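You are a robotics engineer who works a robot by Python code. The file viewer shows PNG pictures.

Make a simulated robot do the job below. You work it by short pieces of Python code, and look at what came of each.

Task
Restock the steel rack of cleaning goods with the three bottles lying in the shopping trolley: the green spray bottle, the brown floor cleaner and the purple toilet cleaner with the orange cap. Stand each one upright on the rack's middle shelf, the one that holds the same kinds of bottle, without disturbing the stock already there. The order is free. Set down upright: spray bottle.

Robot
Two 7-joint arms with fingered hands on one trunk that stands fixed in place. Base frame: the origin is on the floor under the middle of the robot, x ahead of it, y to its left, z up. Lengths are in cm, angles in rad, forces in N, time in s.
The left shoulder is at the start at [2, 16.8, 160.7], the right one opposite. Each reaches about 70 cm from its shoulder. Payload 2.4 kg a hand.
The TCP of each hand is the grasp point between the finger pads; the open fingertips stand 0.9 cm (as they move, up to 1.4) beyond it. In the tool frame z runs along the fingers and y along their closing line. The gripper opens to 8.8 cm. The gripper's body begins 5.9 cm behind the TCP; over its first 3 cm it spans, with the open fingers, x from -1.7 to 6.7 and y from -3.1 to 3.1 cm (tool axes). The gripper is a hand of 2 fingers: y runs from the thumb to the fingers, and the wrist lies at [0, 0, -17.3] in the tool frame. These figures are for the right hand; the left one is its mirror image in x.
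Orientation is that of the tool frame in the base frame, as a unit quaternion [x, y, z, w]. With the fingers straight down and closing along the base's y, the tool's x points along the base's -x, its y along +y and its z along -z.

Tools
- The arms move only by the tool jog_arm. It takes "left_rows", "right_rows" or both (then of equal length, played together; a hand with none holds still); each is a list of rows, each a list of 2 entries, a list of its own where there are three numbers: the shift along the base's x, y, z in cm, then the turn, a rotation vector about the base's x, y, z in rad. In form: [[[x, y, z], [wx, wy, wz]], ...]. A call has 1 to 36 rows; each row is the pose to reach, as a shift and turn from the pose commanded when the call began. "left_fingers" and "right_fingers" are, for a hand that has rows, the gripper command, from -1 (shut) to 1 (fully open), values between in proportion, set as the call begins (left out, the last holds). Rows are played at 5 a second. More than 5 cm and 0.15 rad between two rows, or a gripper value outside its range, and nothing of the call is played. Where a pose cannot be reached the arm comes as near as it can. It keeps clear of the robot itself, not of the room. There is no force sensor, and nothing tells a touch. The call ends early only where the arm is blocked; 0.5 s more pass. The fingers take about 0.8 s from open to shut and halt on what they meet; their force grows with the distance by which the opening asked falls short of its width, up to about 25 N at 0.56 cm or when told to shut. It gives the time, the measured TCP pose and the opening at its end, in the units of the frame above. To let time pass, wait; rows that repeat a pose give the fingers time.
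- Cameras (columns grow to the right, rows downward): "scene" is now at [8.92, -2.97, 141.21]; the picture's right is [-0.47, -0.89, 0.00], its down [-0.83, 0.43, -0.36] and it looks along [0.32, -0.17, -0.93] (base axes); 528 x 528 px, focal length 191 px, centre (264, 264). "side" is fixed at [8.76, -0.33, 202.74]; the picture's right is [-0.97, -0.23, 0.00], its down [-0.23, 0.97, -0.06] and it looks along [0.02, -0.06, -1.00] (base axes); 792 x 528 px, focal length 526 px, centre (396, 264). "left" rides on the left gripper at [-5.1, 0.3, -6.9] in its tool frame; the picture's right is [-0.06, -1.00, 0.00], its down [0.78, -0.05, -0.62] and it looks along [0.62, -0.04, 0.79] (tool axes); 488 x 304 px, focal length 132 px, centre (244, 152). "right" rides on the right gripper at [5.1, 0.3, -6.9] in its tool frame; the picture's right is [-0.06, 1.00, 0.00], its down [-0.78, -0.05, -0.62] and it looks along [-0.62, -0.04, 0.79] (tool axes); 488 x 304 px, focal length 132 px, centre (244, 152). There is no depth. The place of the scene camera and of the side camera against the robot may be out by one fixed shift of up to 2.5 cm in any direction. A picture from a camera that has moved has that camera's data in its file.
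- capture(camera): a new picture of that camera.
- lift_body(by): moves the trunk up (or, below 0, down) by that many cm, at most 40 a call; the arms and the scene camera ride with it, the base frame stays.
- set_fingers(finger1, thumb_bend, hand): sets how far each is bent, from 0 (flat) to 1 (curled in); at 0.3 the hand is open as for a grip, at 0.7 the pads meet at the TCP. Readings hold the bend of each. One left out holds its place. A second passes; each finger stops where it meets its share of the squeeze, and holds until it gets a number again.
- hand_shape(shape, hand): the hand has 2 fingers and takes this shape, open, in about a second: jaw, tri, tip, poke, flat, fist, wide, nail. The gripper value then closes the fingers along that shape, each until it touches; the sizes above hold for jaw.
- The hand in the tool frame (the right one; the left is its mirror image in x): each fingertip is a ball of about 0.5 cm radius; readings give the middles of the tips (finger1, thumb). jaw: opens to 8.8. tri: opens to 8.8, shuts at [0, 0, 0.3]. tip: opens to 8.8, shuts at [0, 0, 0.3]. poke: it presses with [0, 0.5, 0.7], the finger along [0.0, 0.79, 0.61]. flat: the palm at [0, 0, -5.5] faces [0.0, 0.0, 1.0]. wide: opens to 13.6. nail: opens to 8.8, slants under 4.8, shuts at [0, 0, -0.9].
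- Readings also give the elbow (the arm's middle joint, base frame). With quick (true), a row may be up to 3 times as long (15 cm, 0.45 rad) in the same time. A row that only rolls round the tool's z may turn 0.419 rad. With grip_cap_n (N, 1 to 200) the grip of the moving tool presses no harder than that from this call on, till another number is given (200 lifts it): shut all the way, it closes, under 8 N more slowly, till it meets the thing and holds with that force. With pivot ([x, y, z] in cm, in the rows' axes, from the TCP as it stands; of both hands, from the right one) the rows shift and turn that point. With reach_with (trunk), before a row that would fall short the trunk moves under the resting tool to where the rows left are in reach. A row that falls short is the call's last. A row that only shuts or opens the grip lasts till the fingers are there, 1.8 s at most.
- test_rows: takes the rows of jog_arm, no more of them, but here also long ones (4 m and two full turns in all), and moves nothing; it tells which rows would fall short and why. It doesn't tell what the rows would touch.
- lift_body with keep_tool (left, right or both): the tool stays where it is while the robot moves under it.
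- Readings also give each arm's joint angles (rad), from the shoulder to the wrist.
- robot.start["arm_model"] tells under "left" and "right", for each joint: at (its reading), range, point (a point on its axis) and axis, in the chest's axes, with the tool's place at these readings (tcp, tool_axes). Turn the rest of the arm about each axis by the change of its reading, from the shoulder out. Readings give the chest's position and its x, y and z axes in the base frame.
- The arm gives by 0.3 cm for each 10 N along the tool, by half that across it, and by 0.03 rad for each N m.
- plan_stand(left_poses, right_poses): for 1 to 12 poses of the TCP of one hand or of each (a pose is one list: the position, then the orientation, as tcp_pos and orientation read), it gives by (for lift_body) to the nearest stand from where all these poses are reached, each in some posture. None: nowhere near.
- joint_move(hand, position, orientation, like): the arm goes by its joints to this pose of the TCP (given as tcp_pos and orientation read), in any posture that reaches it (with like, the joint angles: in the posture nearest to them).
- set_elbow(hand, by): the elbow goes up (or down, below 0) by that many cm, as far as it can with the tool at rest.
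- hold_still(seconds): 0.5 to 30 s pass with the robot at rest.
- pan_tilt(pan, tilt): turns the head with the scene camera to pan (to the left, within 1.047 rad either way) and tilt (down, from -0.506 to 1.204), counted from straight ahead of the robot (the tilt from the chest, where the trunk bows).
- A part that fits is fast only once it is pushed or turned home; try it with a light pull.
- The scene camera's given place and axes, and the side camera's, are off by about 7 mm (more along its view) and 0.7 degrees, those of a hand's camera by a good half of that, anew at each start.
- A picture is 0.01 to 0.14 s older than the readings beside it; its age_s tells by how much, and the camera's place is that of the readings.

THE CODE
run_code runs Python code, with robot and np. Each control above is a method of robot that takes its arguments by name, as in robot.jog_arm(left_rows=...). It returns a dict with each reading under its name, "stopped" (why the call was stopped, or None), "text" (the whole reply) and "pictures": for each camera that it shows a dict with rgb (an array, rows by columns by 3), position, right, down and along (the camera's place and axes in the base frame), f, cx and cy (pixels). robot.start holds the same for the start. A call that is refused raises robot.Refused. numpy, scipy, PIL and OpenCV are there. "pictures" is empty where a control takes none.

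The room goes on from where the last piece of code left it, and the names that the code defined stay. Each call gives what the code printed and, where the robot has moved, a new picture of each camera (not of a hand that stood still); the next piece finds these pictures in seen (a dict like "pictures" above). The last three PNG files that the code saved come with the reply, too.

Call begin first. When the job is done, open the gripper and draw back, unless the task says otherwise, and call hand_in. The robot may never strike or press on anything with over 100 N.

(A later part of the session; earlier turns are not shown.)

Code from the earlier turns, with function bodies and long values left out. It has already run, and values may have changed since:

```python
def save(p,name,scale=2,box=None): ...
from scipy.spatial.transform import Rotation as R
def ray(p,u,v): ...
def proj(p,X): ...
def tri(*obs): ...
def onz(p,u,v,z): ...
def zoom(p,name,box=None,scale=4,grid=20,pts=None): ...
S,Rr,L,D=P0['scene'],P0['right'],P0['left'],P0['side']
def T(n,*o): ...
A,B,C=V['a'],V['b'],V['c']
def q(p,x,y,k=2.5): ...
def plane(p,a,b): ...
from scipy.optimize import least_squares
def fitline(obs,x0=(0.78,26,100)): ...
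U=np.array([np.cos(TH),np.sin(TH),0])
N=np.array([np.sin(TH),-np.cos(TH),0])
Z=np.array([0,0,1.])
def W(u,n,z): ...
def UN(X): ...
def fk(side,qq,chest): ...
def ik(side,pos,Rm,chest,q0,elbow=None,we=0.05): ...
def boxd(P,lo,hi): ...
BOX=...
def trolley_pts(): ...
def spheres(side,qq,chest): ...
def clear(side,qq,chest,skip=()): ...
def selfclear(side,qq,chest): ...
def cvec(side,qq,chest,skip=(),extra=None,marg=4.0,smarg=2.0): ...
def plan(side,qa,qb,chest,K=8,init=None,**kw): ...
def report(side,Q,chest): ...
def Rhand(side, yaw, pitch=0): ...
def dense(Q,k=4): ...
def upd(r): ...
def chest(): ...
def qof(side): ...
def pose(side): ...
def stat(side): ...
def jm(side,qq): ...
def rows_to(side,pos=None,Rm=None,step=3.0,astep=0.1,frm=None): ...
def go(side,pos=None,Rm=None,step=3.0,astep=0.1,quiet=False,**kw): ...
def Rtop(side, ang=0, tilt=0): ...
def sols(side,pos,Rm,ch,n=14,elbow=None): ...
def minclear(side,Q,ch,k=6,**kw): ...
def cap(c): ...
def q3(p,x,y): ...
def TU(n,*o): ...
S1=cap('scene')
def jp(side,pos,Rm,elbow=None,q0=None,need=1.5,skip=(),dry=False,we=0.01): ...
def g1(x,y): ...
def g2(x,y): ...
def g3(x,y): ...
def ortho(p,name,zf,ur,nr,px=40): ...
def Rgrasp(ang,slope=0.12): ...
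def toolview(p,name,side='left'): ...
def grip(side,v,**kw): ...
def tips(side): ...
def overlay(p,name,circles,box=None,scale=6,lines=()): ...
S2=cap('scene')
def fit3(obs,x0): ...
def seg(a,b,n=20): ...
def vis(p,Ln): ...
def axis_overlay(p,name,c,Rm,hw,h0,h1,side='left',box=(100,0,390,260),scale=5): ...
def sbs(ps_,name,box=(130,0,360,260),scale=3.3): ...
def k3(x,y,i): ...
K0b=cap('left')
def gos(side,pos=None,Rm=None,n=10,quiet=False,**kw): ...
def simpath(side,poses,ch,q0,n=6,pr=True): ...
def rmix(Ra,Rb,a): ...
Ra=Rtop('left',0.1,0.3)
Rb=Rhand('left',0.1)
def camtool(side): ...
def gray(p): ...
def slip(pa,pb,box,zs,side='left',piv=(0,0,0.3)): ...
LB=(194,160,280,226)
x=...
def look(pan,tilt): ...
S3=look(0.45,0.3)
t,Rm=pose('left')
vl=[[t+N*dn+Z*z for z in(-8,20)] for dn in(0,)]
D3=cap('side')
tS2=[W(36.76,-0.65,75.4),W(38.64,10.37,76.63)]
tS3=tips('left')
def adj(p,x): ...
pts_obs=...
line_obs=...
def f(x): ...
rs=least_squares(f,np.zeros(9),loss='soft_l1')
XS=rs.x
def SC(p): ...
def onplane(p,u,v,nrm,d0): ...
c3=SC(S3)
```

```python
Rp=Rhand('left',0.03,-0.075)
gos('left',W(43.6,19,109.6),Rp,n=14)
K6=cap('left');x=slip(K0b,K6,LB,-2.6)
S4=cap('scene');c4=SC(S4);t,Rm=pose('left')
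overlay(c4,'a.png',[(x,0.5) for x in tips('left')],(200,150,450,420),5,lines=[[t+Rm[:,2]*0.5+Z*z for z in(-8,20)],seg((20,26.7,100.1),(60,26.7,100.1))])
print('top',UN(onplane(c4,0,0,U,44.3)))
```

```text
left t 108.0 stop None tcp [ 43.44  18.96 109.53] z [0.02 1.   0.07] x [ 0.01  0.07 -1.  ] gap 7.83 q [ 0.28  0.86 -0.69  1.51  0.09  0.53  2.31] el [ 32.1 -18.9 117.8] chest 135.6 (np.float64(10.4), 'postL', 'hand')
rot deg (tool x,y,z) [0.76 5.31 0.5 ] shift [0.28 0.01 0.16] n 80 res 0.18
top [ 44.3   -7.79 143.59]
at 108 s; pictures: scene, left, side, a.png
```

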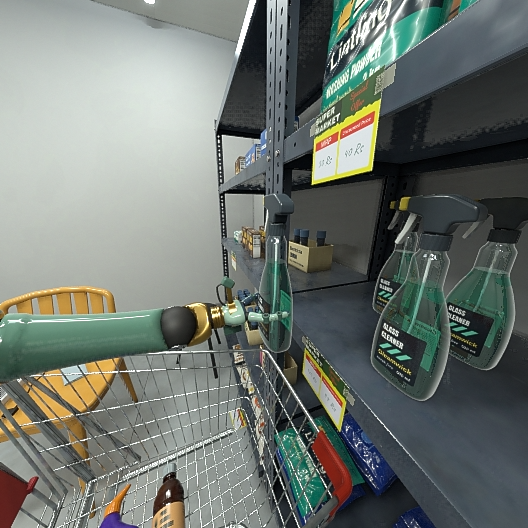

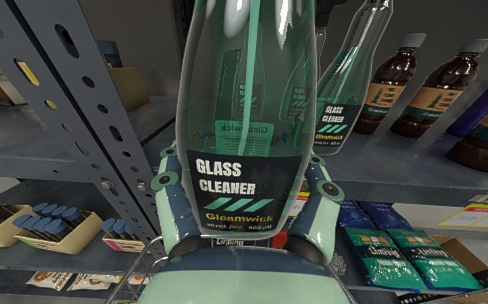

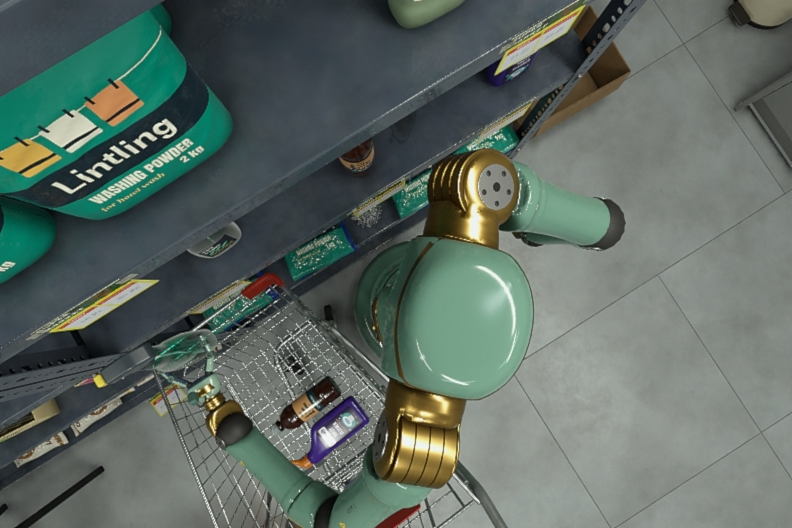

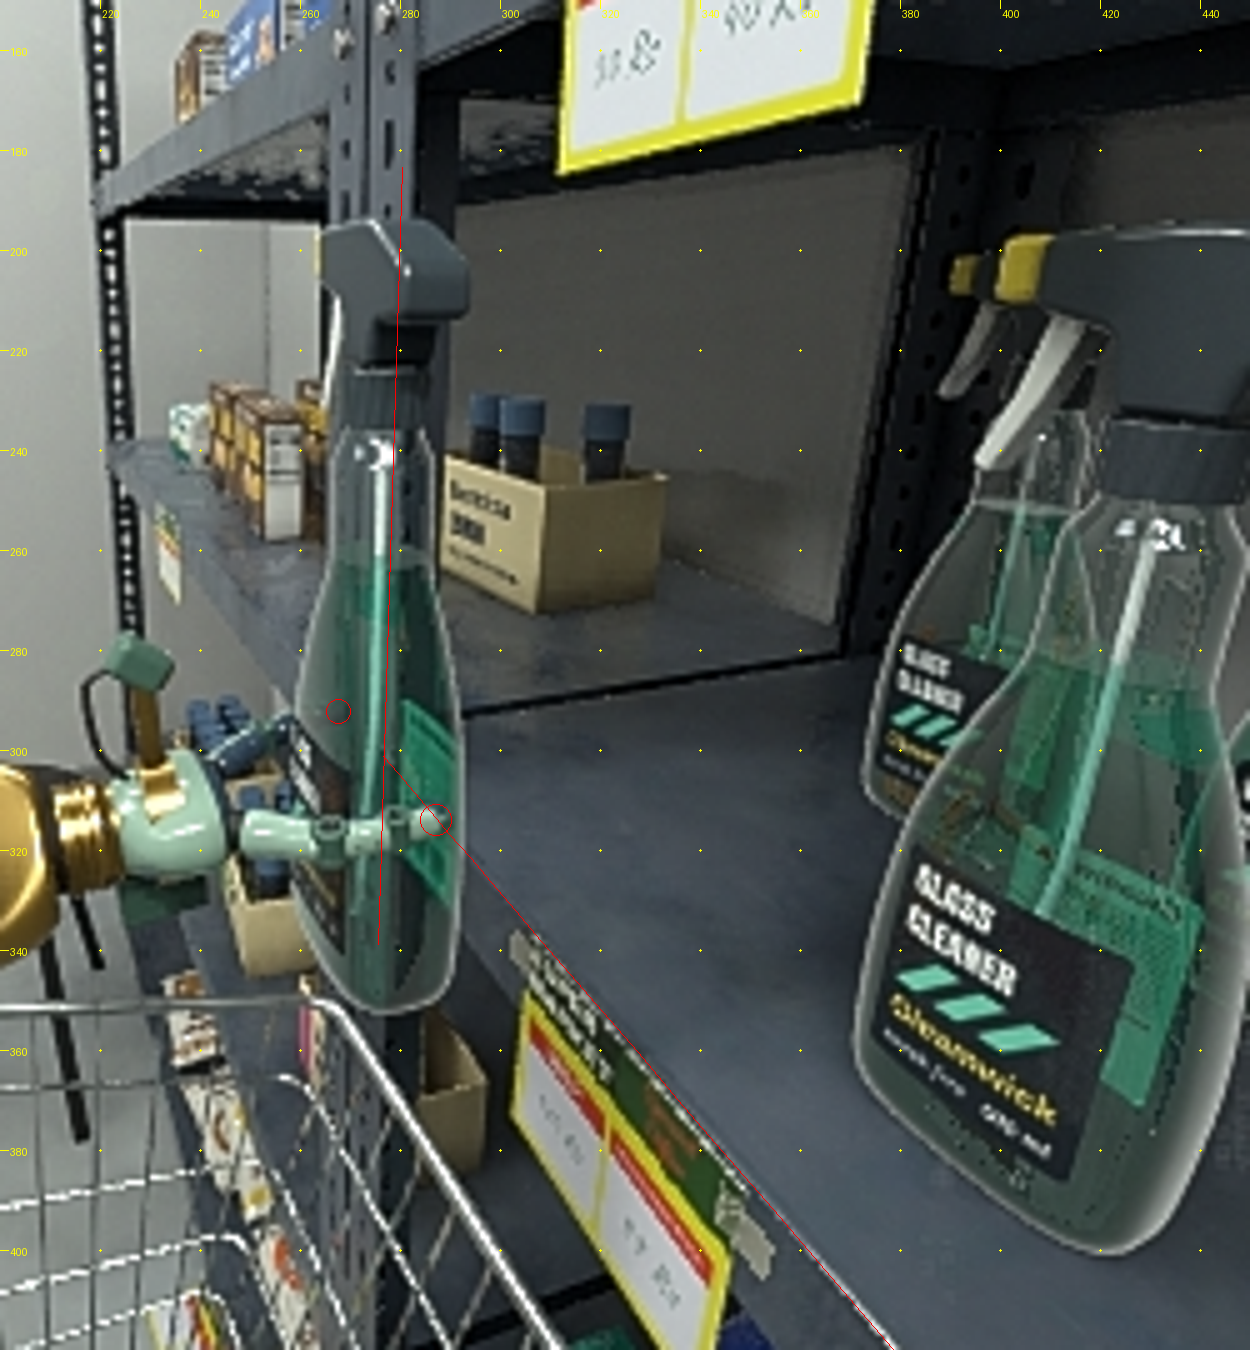

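```python
print('top',UN(onplane(c4,279,194,U,43.4)),'base near',UN(onplane(c4,278,352.5,U,43.4-3.2)))
gos('left',W(43.7,22,110.0),Rp,n=5)
gos('left',W(43.7,34.6,109.9),Rp,n=16)
K6=cap('left');x=slip(K0b,K6,LB,-2.6)
def sideview(name,box,sc=5,side='left',dz=(-8,20),dn=0.3):
    c=SC(cap('scene'));t,Rm=pose(side)
    overlay(c,name,[(x,0.5) for x in tips(side)],box,sc,lines=[[t+Rm[:,2]*dn+Z*z for z in dz]]);return c
c5=sideview('a.png',(260,160,480,420))
```

```text
top [ 43.4   19.25 128.05] base near [ 40.2   18.53 101.37]
left t 109.4 stop None tcp [ 43.64  21.99 110.02] z [0.02 1.   0.08] x [ 0.01  0.08 -1.  ] gap 7.83 q [ 0.38  0.79 -0.75  1.45  0.06  0.49  2.33] el [ 32.6 -16.6 117.2] chest 135.46 (np.float64(8.7), 'sprayF', 'hand')
left t 113.5 stop None tcp [ 43.78  34.58 109.89] z [0.04 1.   0.07] x [-0.    0.07 -1.  ] gap 7.83 q [ 0.72  0.42 -0.92  0.99  0.    0.48  2.36] el [ 32.5  -4.  116.9] chest 135.55 (np.float64(0.7), 'sprayF', 'hand')
rot deg (tool x,y,z) [1.11 6.06 0.56] shift [0.36 0.01 0.18] n 80 res 0.22
at 114 s; pictures: scene, left, side, a.png
```

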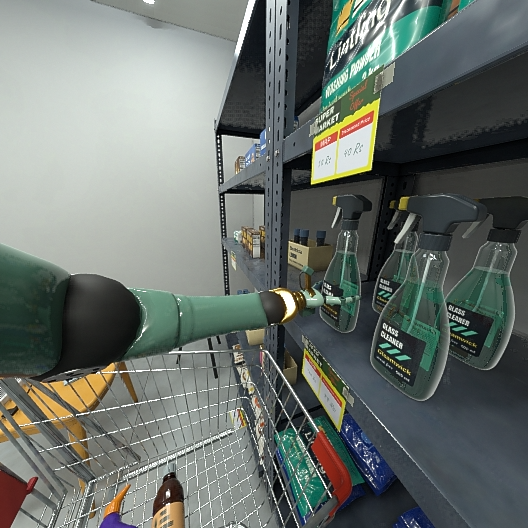

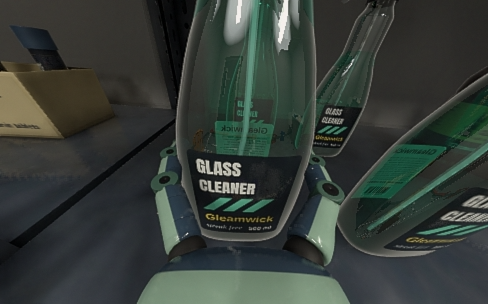

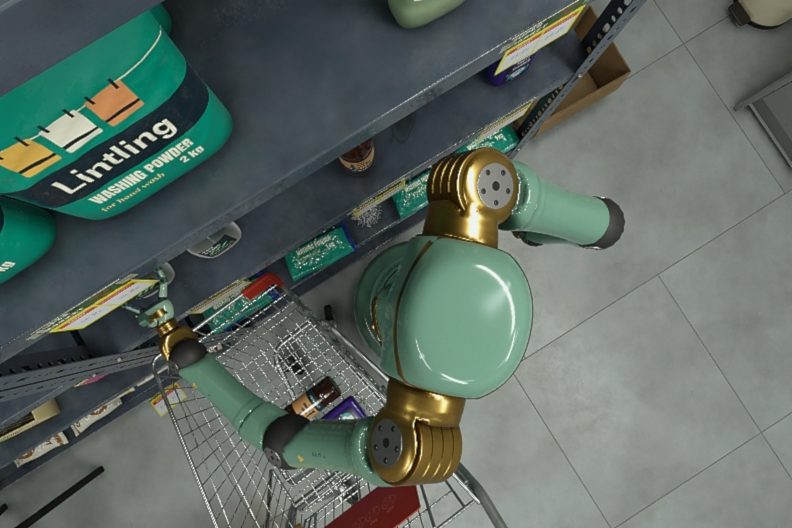

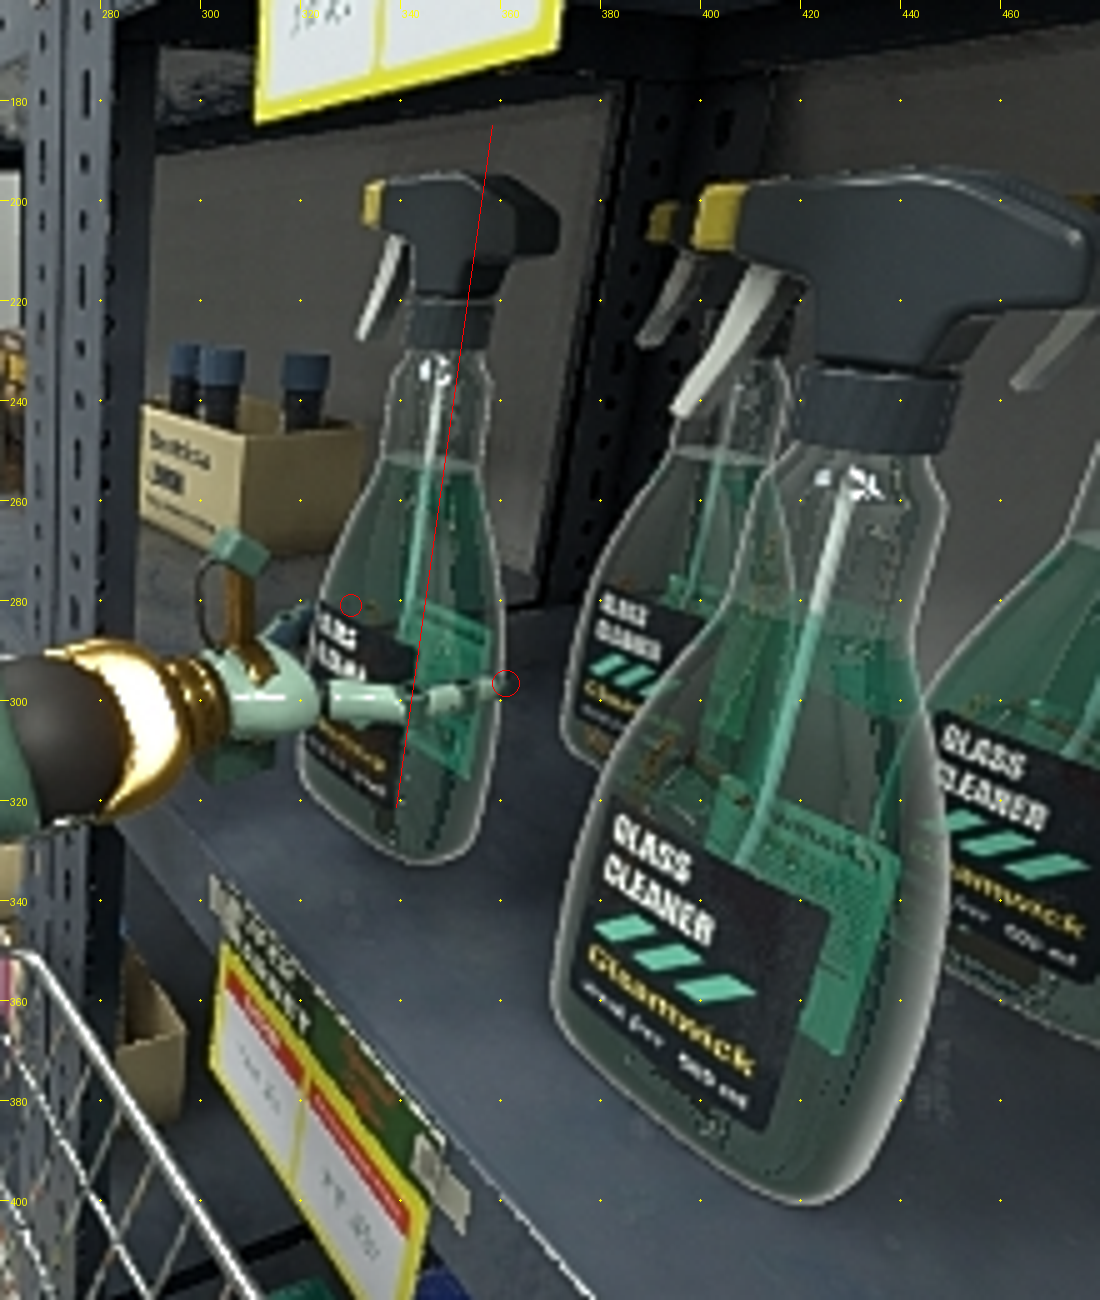

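```python
def nudge(side,d,w=(0,0,0),n=2,**kw):
    rows=[[[float(x)*a for x in d],[float(x)*a for x in w]] for a in np.arange(1,n+1)/n]
    return upd(robot.jog_arm(**{side+'_rows':rows},**kw))
def down_steps(side,steps,ref,box,zs):
    zc=pose(side)[0][2]
    for dz in steps:
        r=nudge(side,(0,0,-dz));zc-=dz;t,Rm=pose(side)
        print('cmd %.2f z %.2f pitch %.3f gap %.2f'%(zc,t[2],Rm[2,2],r[side+'_finger_gap']),r['stopped'],end=' | ')
        slip(ref,cap(side),box,zs,side)
down_steps('left',[0.6,0.4,0.3,0.3,0.3],K6,LB,-2.5)
c5=sideview('a.png',(260,160,480,420))
```

```text
cmd 109.29 z 109.22 pitch 0.071 gap 7.83 None | rot deg (tool x,y,z) [ 0.02 -0.05 -0.  ] shift [ 0. -0.  0.] n 80 res 0.01
cmd 108.89 z 109.12 pitch 0.076 gap 7.83 None | rot deg (tool x,y,z) [ 0.01 -0.45  0.21] shift [-0.05  0.   -0.  ] n 80 res 0.04
cmd 108.59 z 109.13 pitch 0.075 gap 7.83 None | rot deg (tool x,y,z) [ 0.   -0.68  0.16] shift [-0.09  0.   -0.  ] n 80 res 0.03
cmd 108.29 z 109.09 pitch 0.080 gap 7.83 None | rot deg (tool x,y,z) [ 0.   -0.6   0.14] shift [-0.12  0.01  0.01] n 80 res 0.04
cmd 107.99 z 109.00 pitch 0.084 gap 7.82 None | rot deg (tool x,y,z) [ 0.02 -0.48  0.15] shift [-0.16  0.01  0.02] n 80 res 0.04
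at 117 s; pictures: scene, left, side, a.png
```

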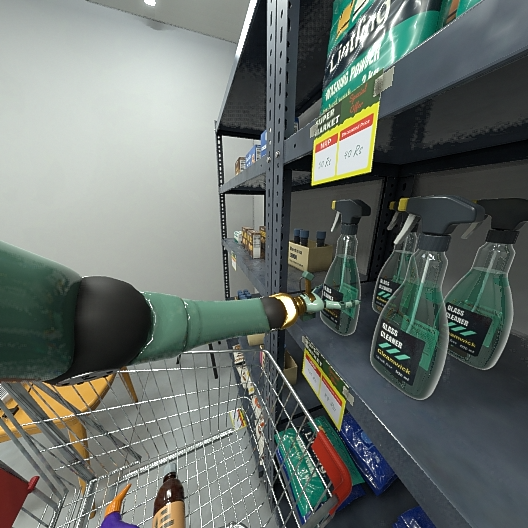

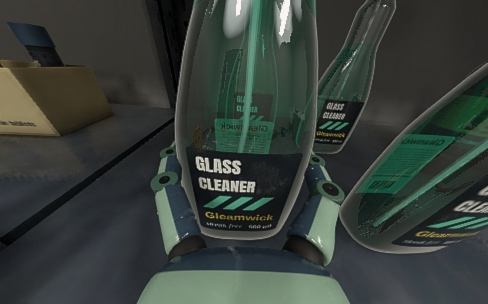

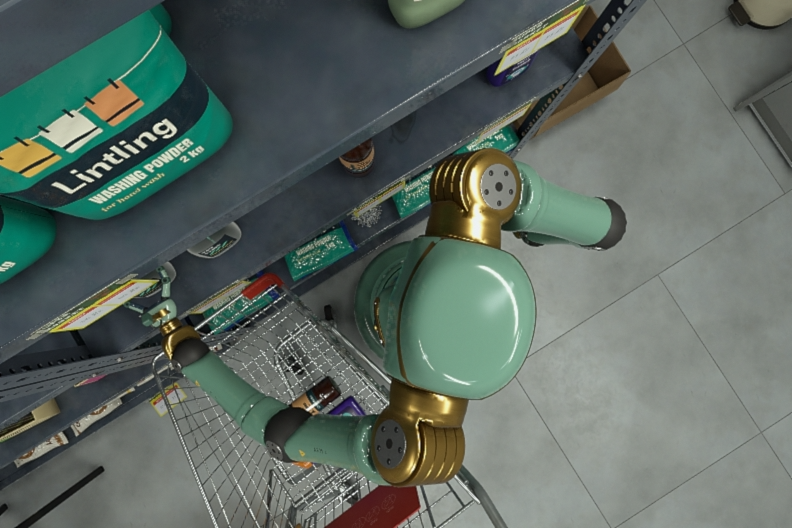

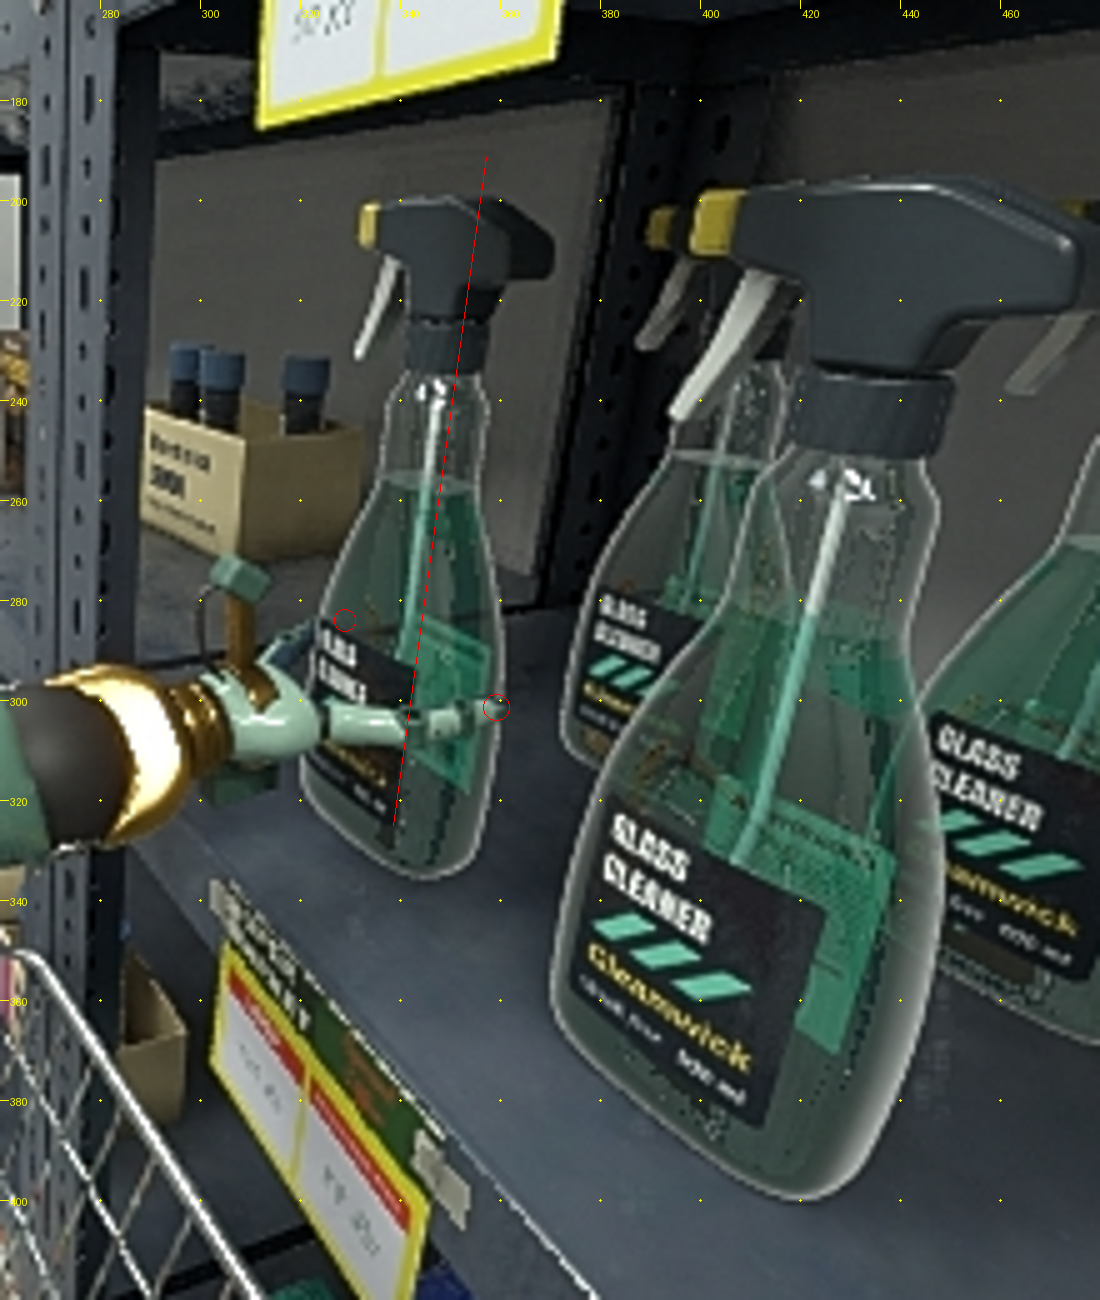

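```python
nudge('left',(0,0,0.85));stat('left')
K7=cap('left')
grip('left',0.28);
grip('left',0.5);stat('left')
K8=cap('left');slip(K7,K8,LB,-2.5)
c5=sideview('a.png',(260,160,480,420))
```

```text
left t 117.9 stop None tcp [ 43.7   34.61 109.07] z [0.03 1.   0.07] x [-0.    0.07 -1.  ] gap 7.75 q [ 0.72  0.39 -0.92  0.93  0.    0.52  2.34] el [ 31.9  -3.4 117. ] chest 135.57 (np.float64(0.7), 'sprayF', 'hand')
gap 8.29 [[-0.06, 5.01, 0.32], [-0.06, -4.69, 0.3]] [0.29, 0.34] None
gap 10.16 [[-0.04, 5.58, 0.05], [0.02, -5.66, -0.17]] [0.21, 0.12] None
left t 124.5 stop None tcp [ 43.75  34.56 108.86] z [0.04 1.   0.07] x [-0.    0.07 -1.  ] gap 10.16 q [ 0.72  0.39 -0.92  0.93  0.    0.52  2.34] el [ 32.2  -3.3 117. ] chest 135.58 (np.float64(0.8), 'sprayF', 'hand')
rot deg (tool x,y,z) [ 0.06 -0.28  0.13] shift [-0.17 -0.03  0.08] n 80 res 0.04
at 125 s; pictures: scene, left, side, a.png
```

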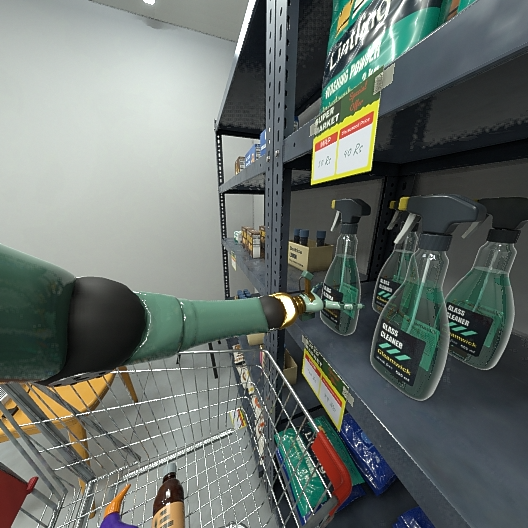

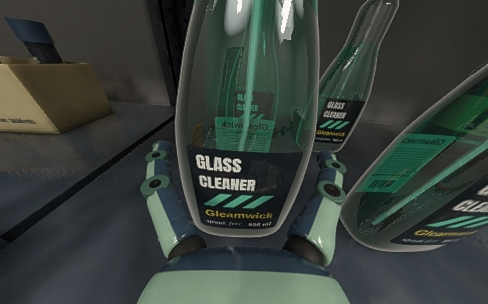

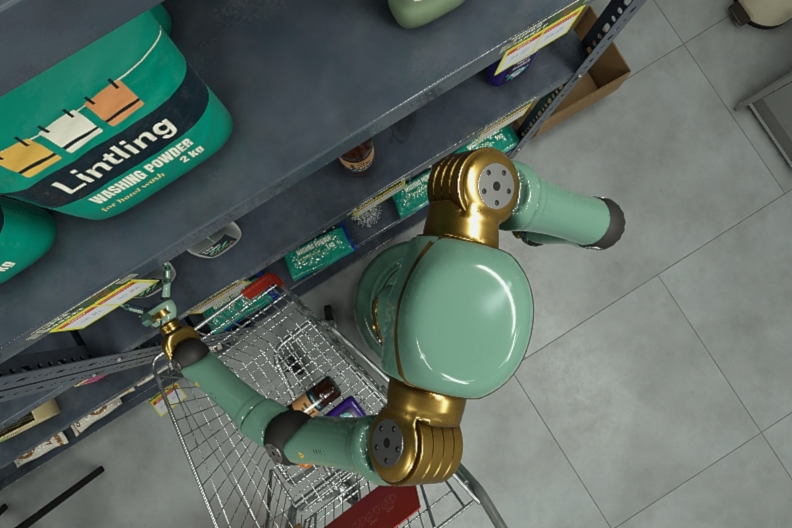

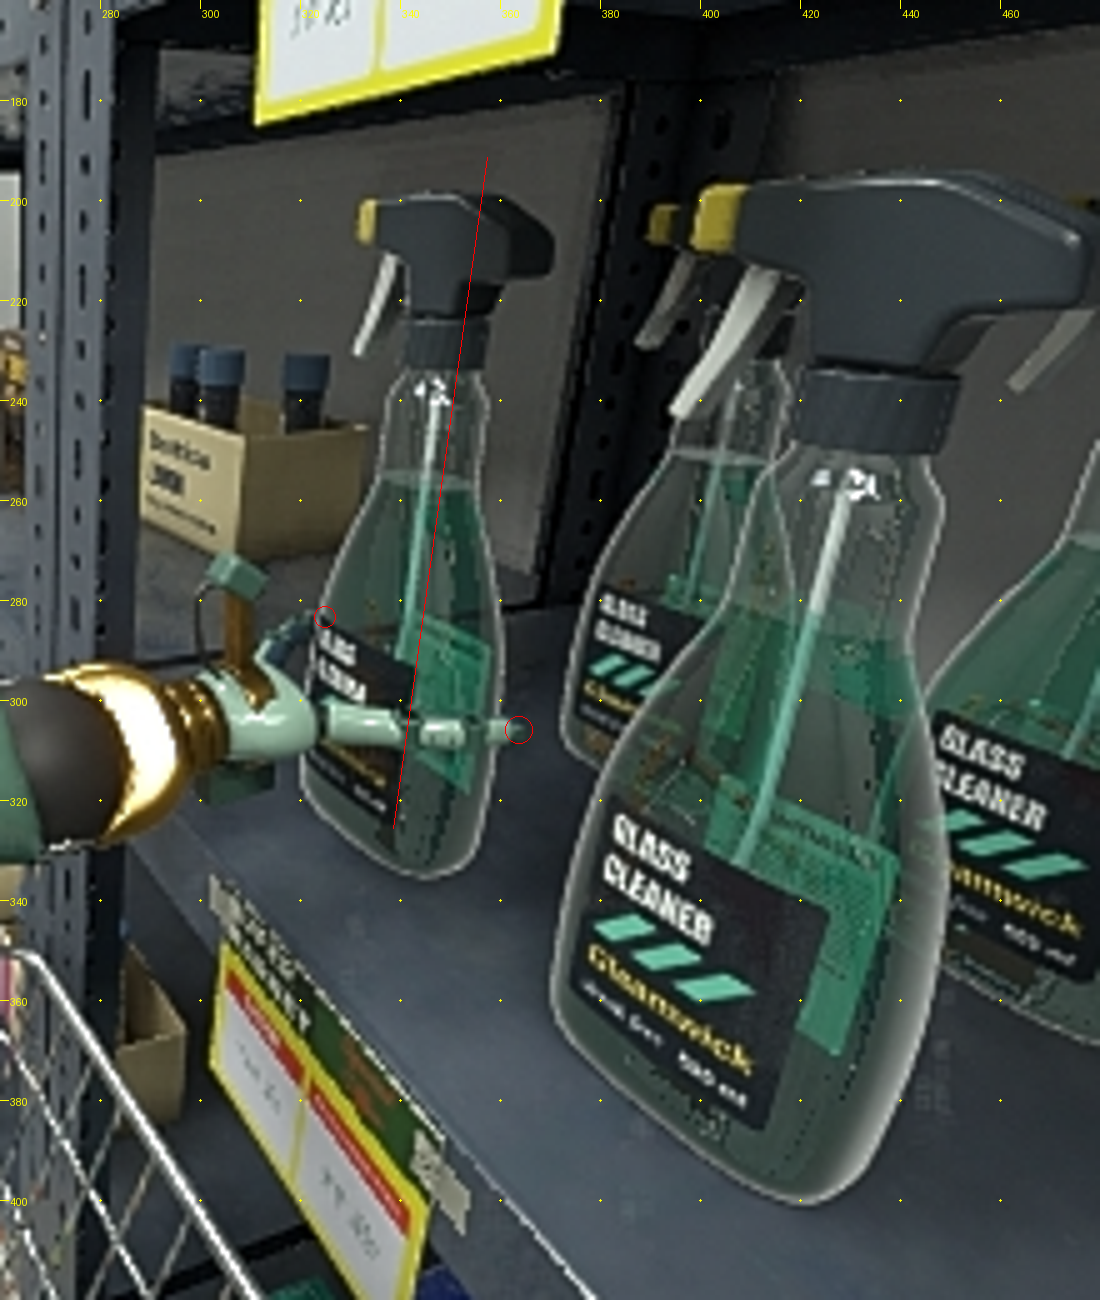

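```python
t,Rm=pose('left')
gos('left',t-W(0.4,15,0),None,n=12)
M1=cap('left')
Q=simpath('left',[(W(30,19,111),Rhand('left',0)),(W(13,22,111),Rhand('left',-0.45)),(W(12,33,110),Rhand('left',-0.1))],chest(),qof('left'),n=3)
print(robot.test_rows(left_rows=[[list(map(float,W(13,22,111)-pose('left')[0])),list(map(float,R.from_matrix(Rhand('left',-0.45)@pose('left')[1].T).as_rotvec()))]])['text'])
zoom(M1,'a.png',scale=3.2)
```

```text
left t 127.9 stop None tcp [ 43.28  19.58 108.91] z [0.04 1.   0.07] x [-0.    0.07 -1.  ] gap 10.15 q [ 0.28  0.82 -0.68  1.47  0.05  0.53  2.33] el [ 31.9 -18.4 117.2] chest 135.56 (np.float64(9.6), 'mid', 'hand')
[ 0.28  0.82 -0.68  1.47  0.05  0.53  2.33] tcp [ 43.  20. 110.] el [ 32. -18. 117.] wr [ 43.   3. 108.] z [0.  1.  0.1] 9.6 ('mid', 'hand') [11.6, 4.2]
[ 0.15  0.84 -0.63  1.69  0.06  0.38  2.26] tcp [ 39.  20. 110.] el [ 30. -20. 117.] wr [ 38.   2. 109.] z [0.  1.  0.1] 10.2 ('mid', 'hand') [11.6, 4.3]
[ 0.03  0.83 -0.59  1.87  0.05  0.25  2.21] tcp [ 34.  19. 111.] el [ 29. -22. 116.] wr [ 34.   2. 110.] z [0. 1. 0.] 10.7 ('mid', 'hand') [11.5, 4.3]
[-0.08  0.8  -0.57  2.03  0.02  0.12  2.15] tcp [ 30.  19. 111.] el [ 27. -23. 116.] wr [ 30.   2. 111.] z [-0.  1.  0.] 11.3 ('mid', 'hand') [11.1, 4.1]
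[ 0.    0.81 -0.75  2.08 -0.02  0.11  2.15] tcp [ 24.  20. 111.] el [ 28. -22. 116.] wr [ 27.   3. 111.] z [-0.1  1.   0. ] 10.2 ('sprayF', 'hand') [11.1, 4.0]
[ 0.12  0.79 -0.96  2.1  -0.05  0.09  2.15] tcp [ 19.  21. 111.] el [ 29. -20. 115.] wr [ 24.   4. 111.] z [-0.3  1.   0. ] 8.5 ('sprayF', 'hand') [10.9, 3.7]
[ 0.26  0.72 -1.17  2.1  -0.08  0.06  2.16] tcp [ 13.  22. 111.] el [ 29. -17. 115.] wr [ 21.   6. 111.] z [-0.4  0.9  0. ] 9.5 ('sprayF', 'hand') [10.1, 3.2]
[ 0.2   0.55 -1.09  2.03 -0.12 -0.05  2.12] tcp [ 13.  26. 111.] el [ 26. -15. 112.] wr [ 18.   9. 111.] z [-0.3  0.9  0. ] 7.0 ('brownF', 'hand') [8.8, 1.7]
[ 0.14  0.36 -1.02  1.93 -0.19 -0.13  2.07] tcp [ 12.  29. 110.] el [ 22. -12. 110.] wr [ 16.  12. 110.] z [-0.2  1.   0. ] 4.4 ('brownF', 'hand') [6.8, -0.1]
[ 0.09  0.16 -0.94  1.81 -0.29 -0.17  2.03] tcp [ 12.  33. 110.] el [ 18.  -9. 109.] wr [ 14.  16. 110.] z [-0.1  1.   0. ] 3.8 ('brownF', 'hand') [4.3, -2.2]
every row is in reach
left fingertips at the last pose, as now bent (base frame): [[30.1, -4.5, 111.0], [19.5, -8.1, 110.9]]
at 128 s; pictures: scene, left, side, a.png
```

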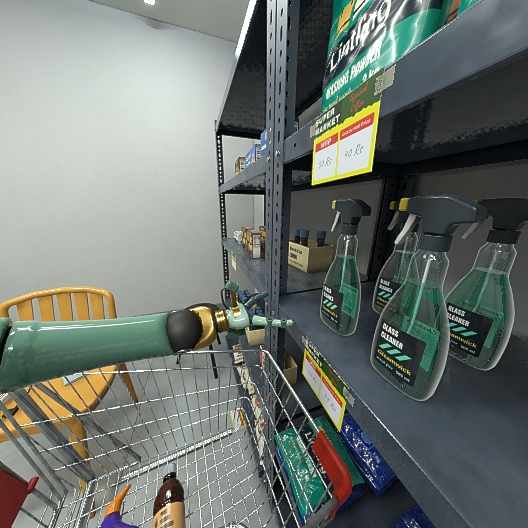

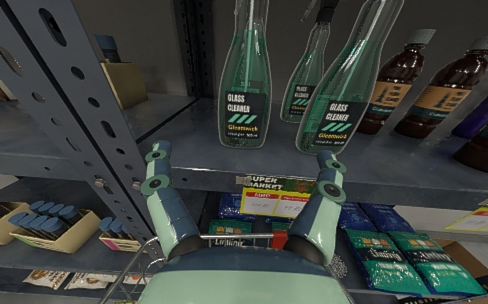

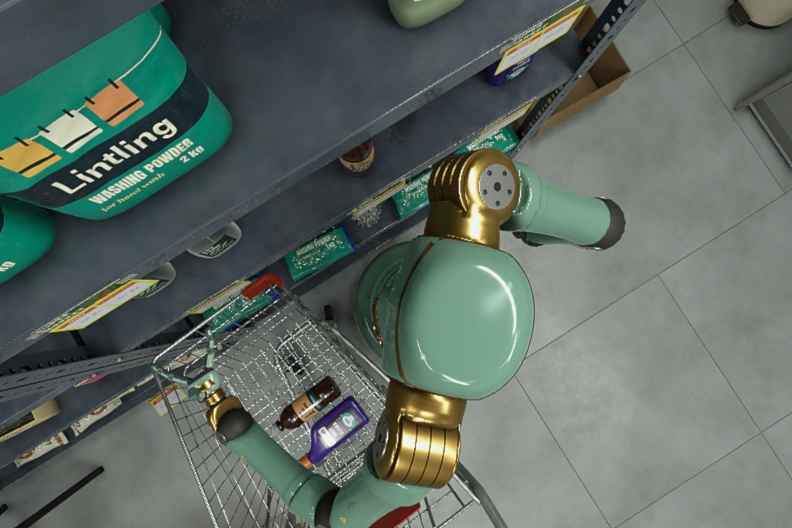

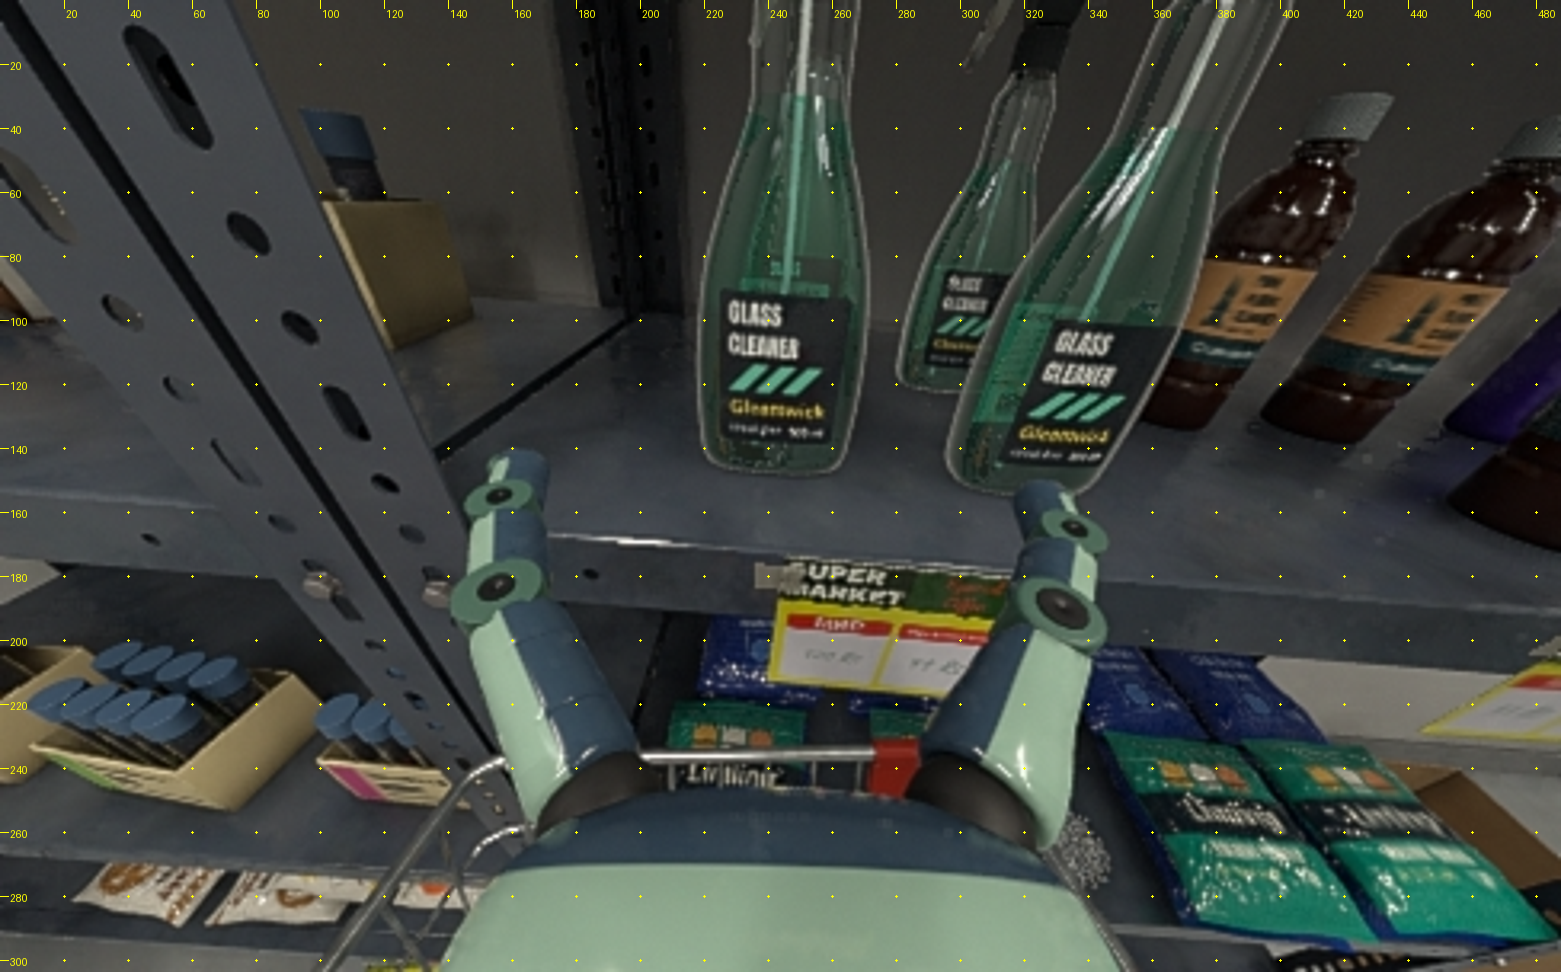

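```python
BOX['spray2']=([39,31.5,100],[49,38.5,129])
S5=look(-0.6,0.6)
gos('left',W(30,19,111),Rhand('left',0),n=10)
gos('left',W(13,22,111),Rhand('left',-0.4),n=12)
M2=cap('left')
gos('left',W(12,32.5,110.5),Rhand('left',-0.05),n=10)
M3=cap('left')
zoom(M2,'a.png',scale=3.2)
```

```text
left t 132.2 stop None tcp [ 29.95  19.13 110.81] z [-0.  1.  0.] x [-0.  0. -1.] gap 10.15 q [-0.07  0.8  -0.58  2.04  0.05  0.12  2.12] el [ 27.  -22.6 115.5] chest 135.56 (np.float64(11.6), 'mid', 'hand')
left t 135.5 stop None tcp [ 13.15  21.95 111.08] z [-0.38  0.92  0.01] x [ 0.    0.01 -1.  ] gap 10.15 q [ 0.18  0.7  -1.1   2.13 -0.01  0.02  2.03] el [ 28.  -17.5 114. ] chest 135.59 (np.float64(9.7), 'sprayF', 'hand')
left t 138.6 stop None tcp [ 11.95  32.36 110.6 ] z [-0.06  1.   -0.01] x [ 0.   -0.01 -1.  ] gap 10.15 q [ 0.04  0.14 -0.91  1.86 -0.35 -0.22  2.02] el [ 16.4  -9.5 108.6] chest 135.44 (np.float64(3.6), 'brownF', 'hand')
at 139 s; pictures: scene, left, side, a.png
```

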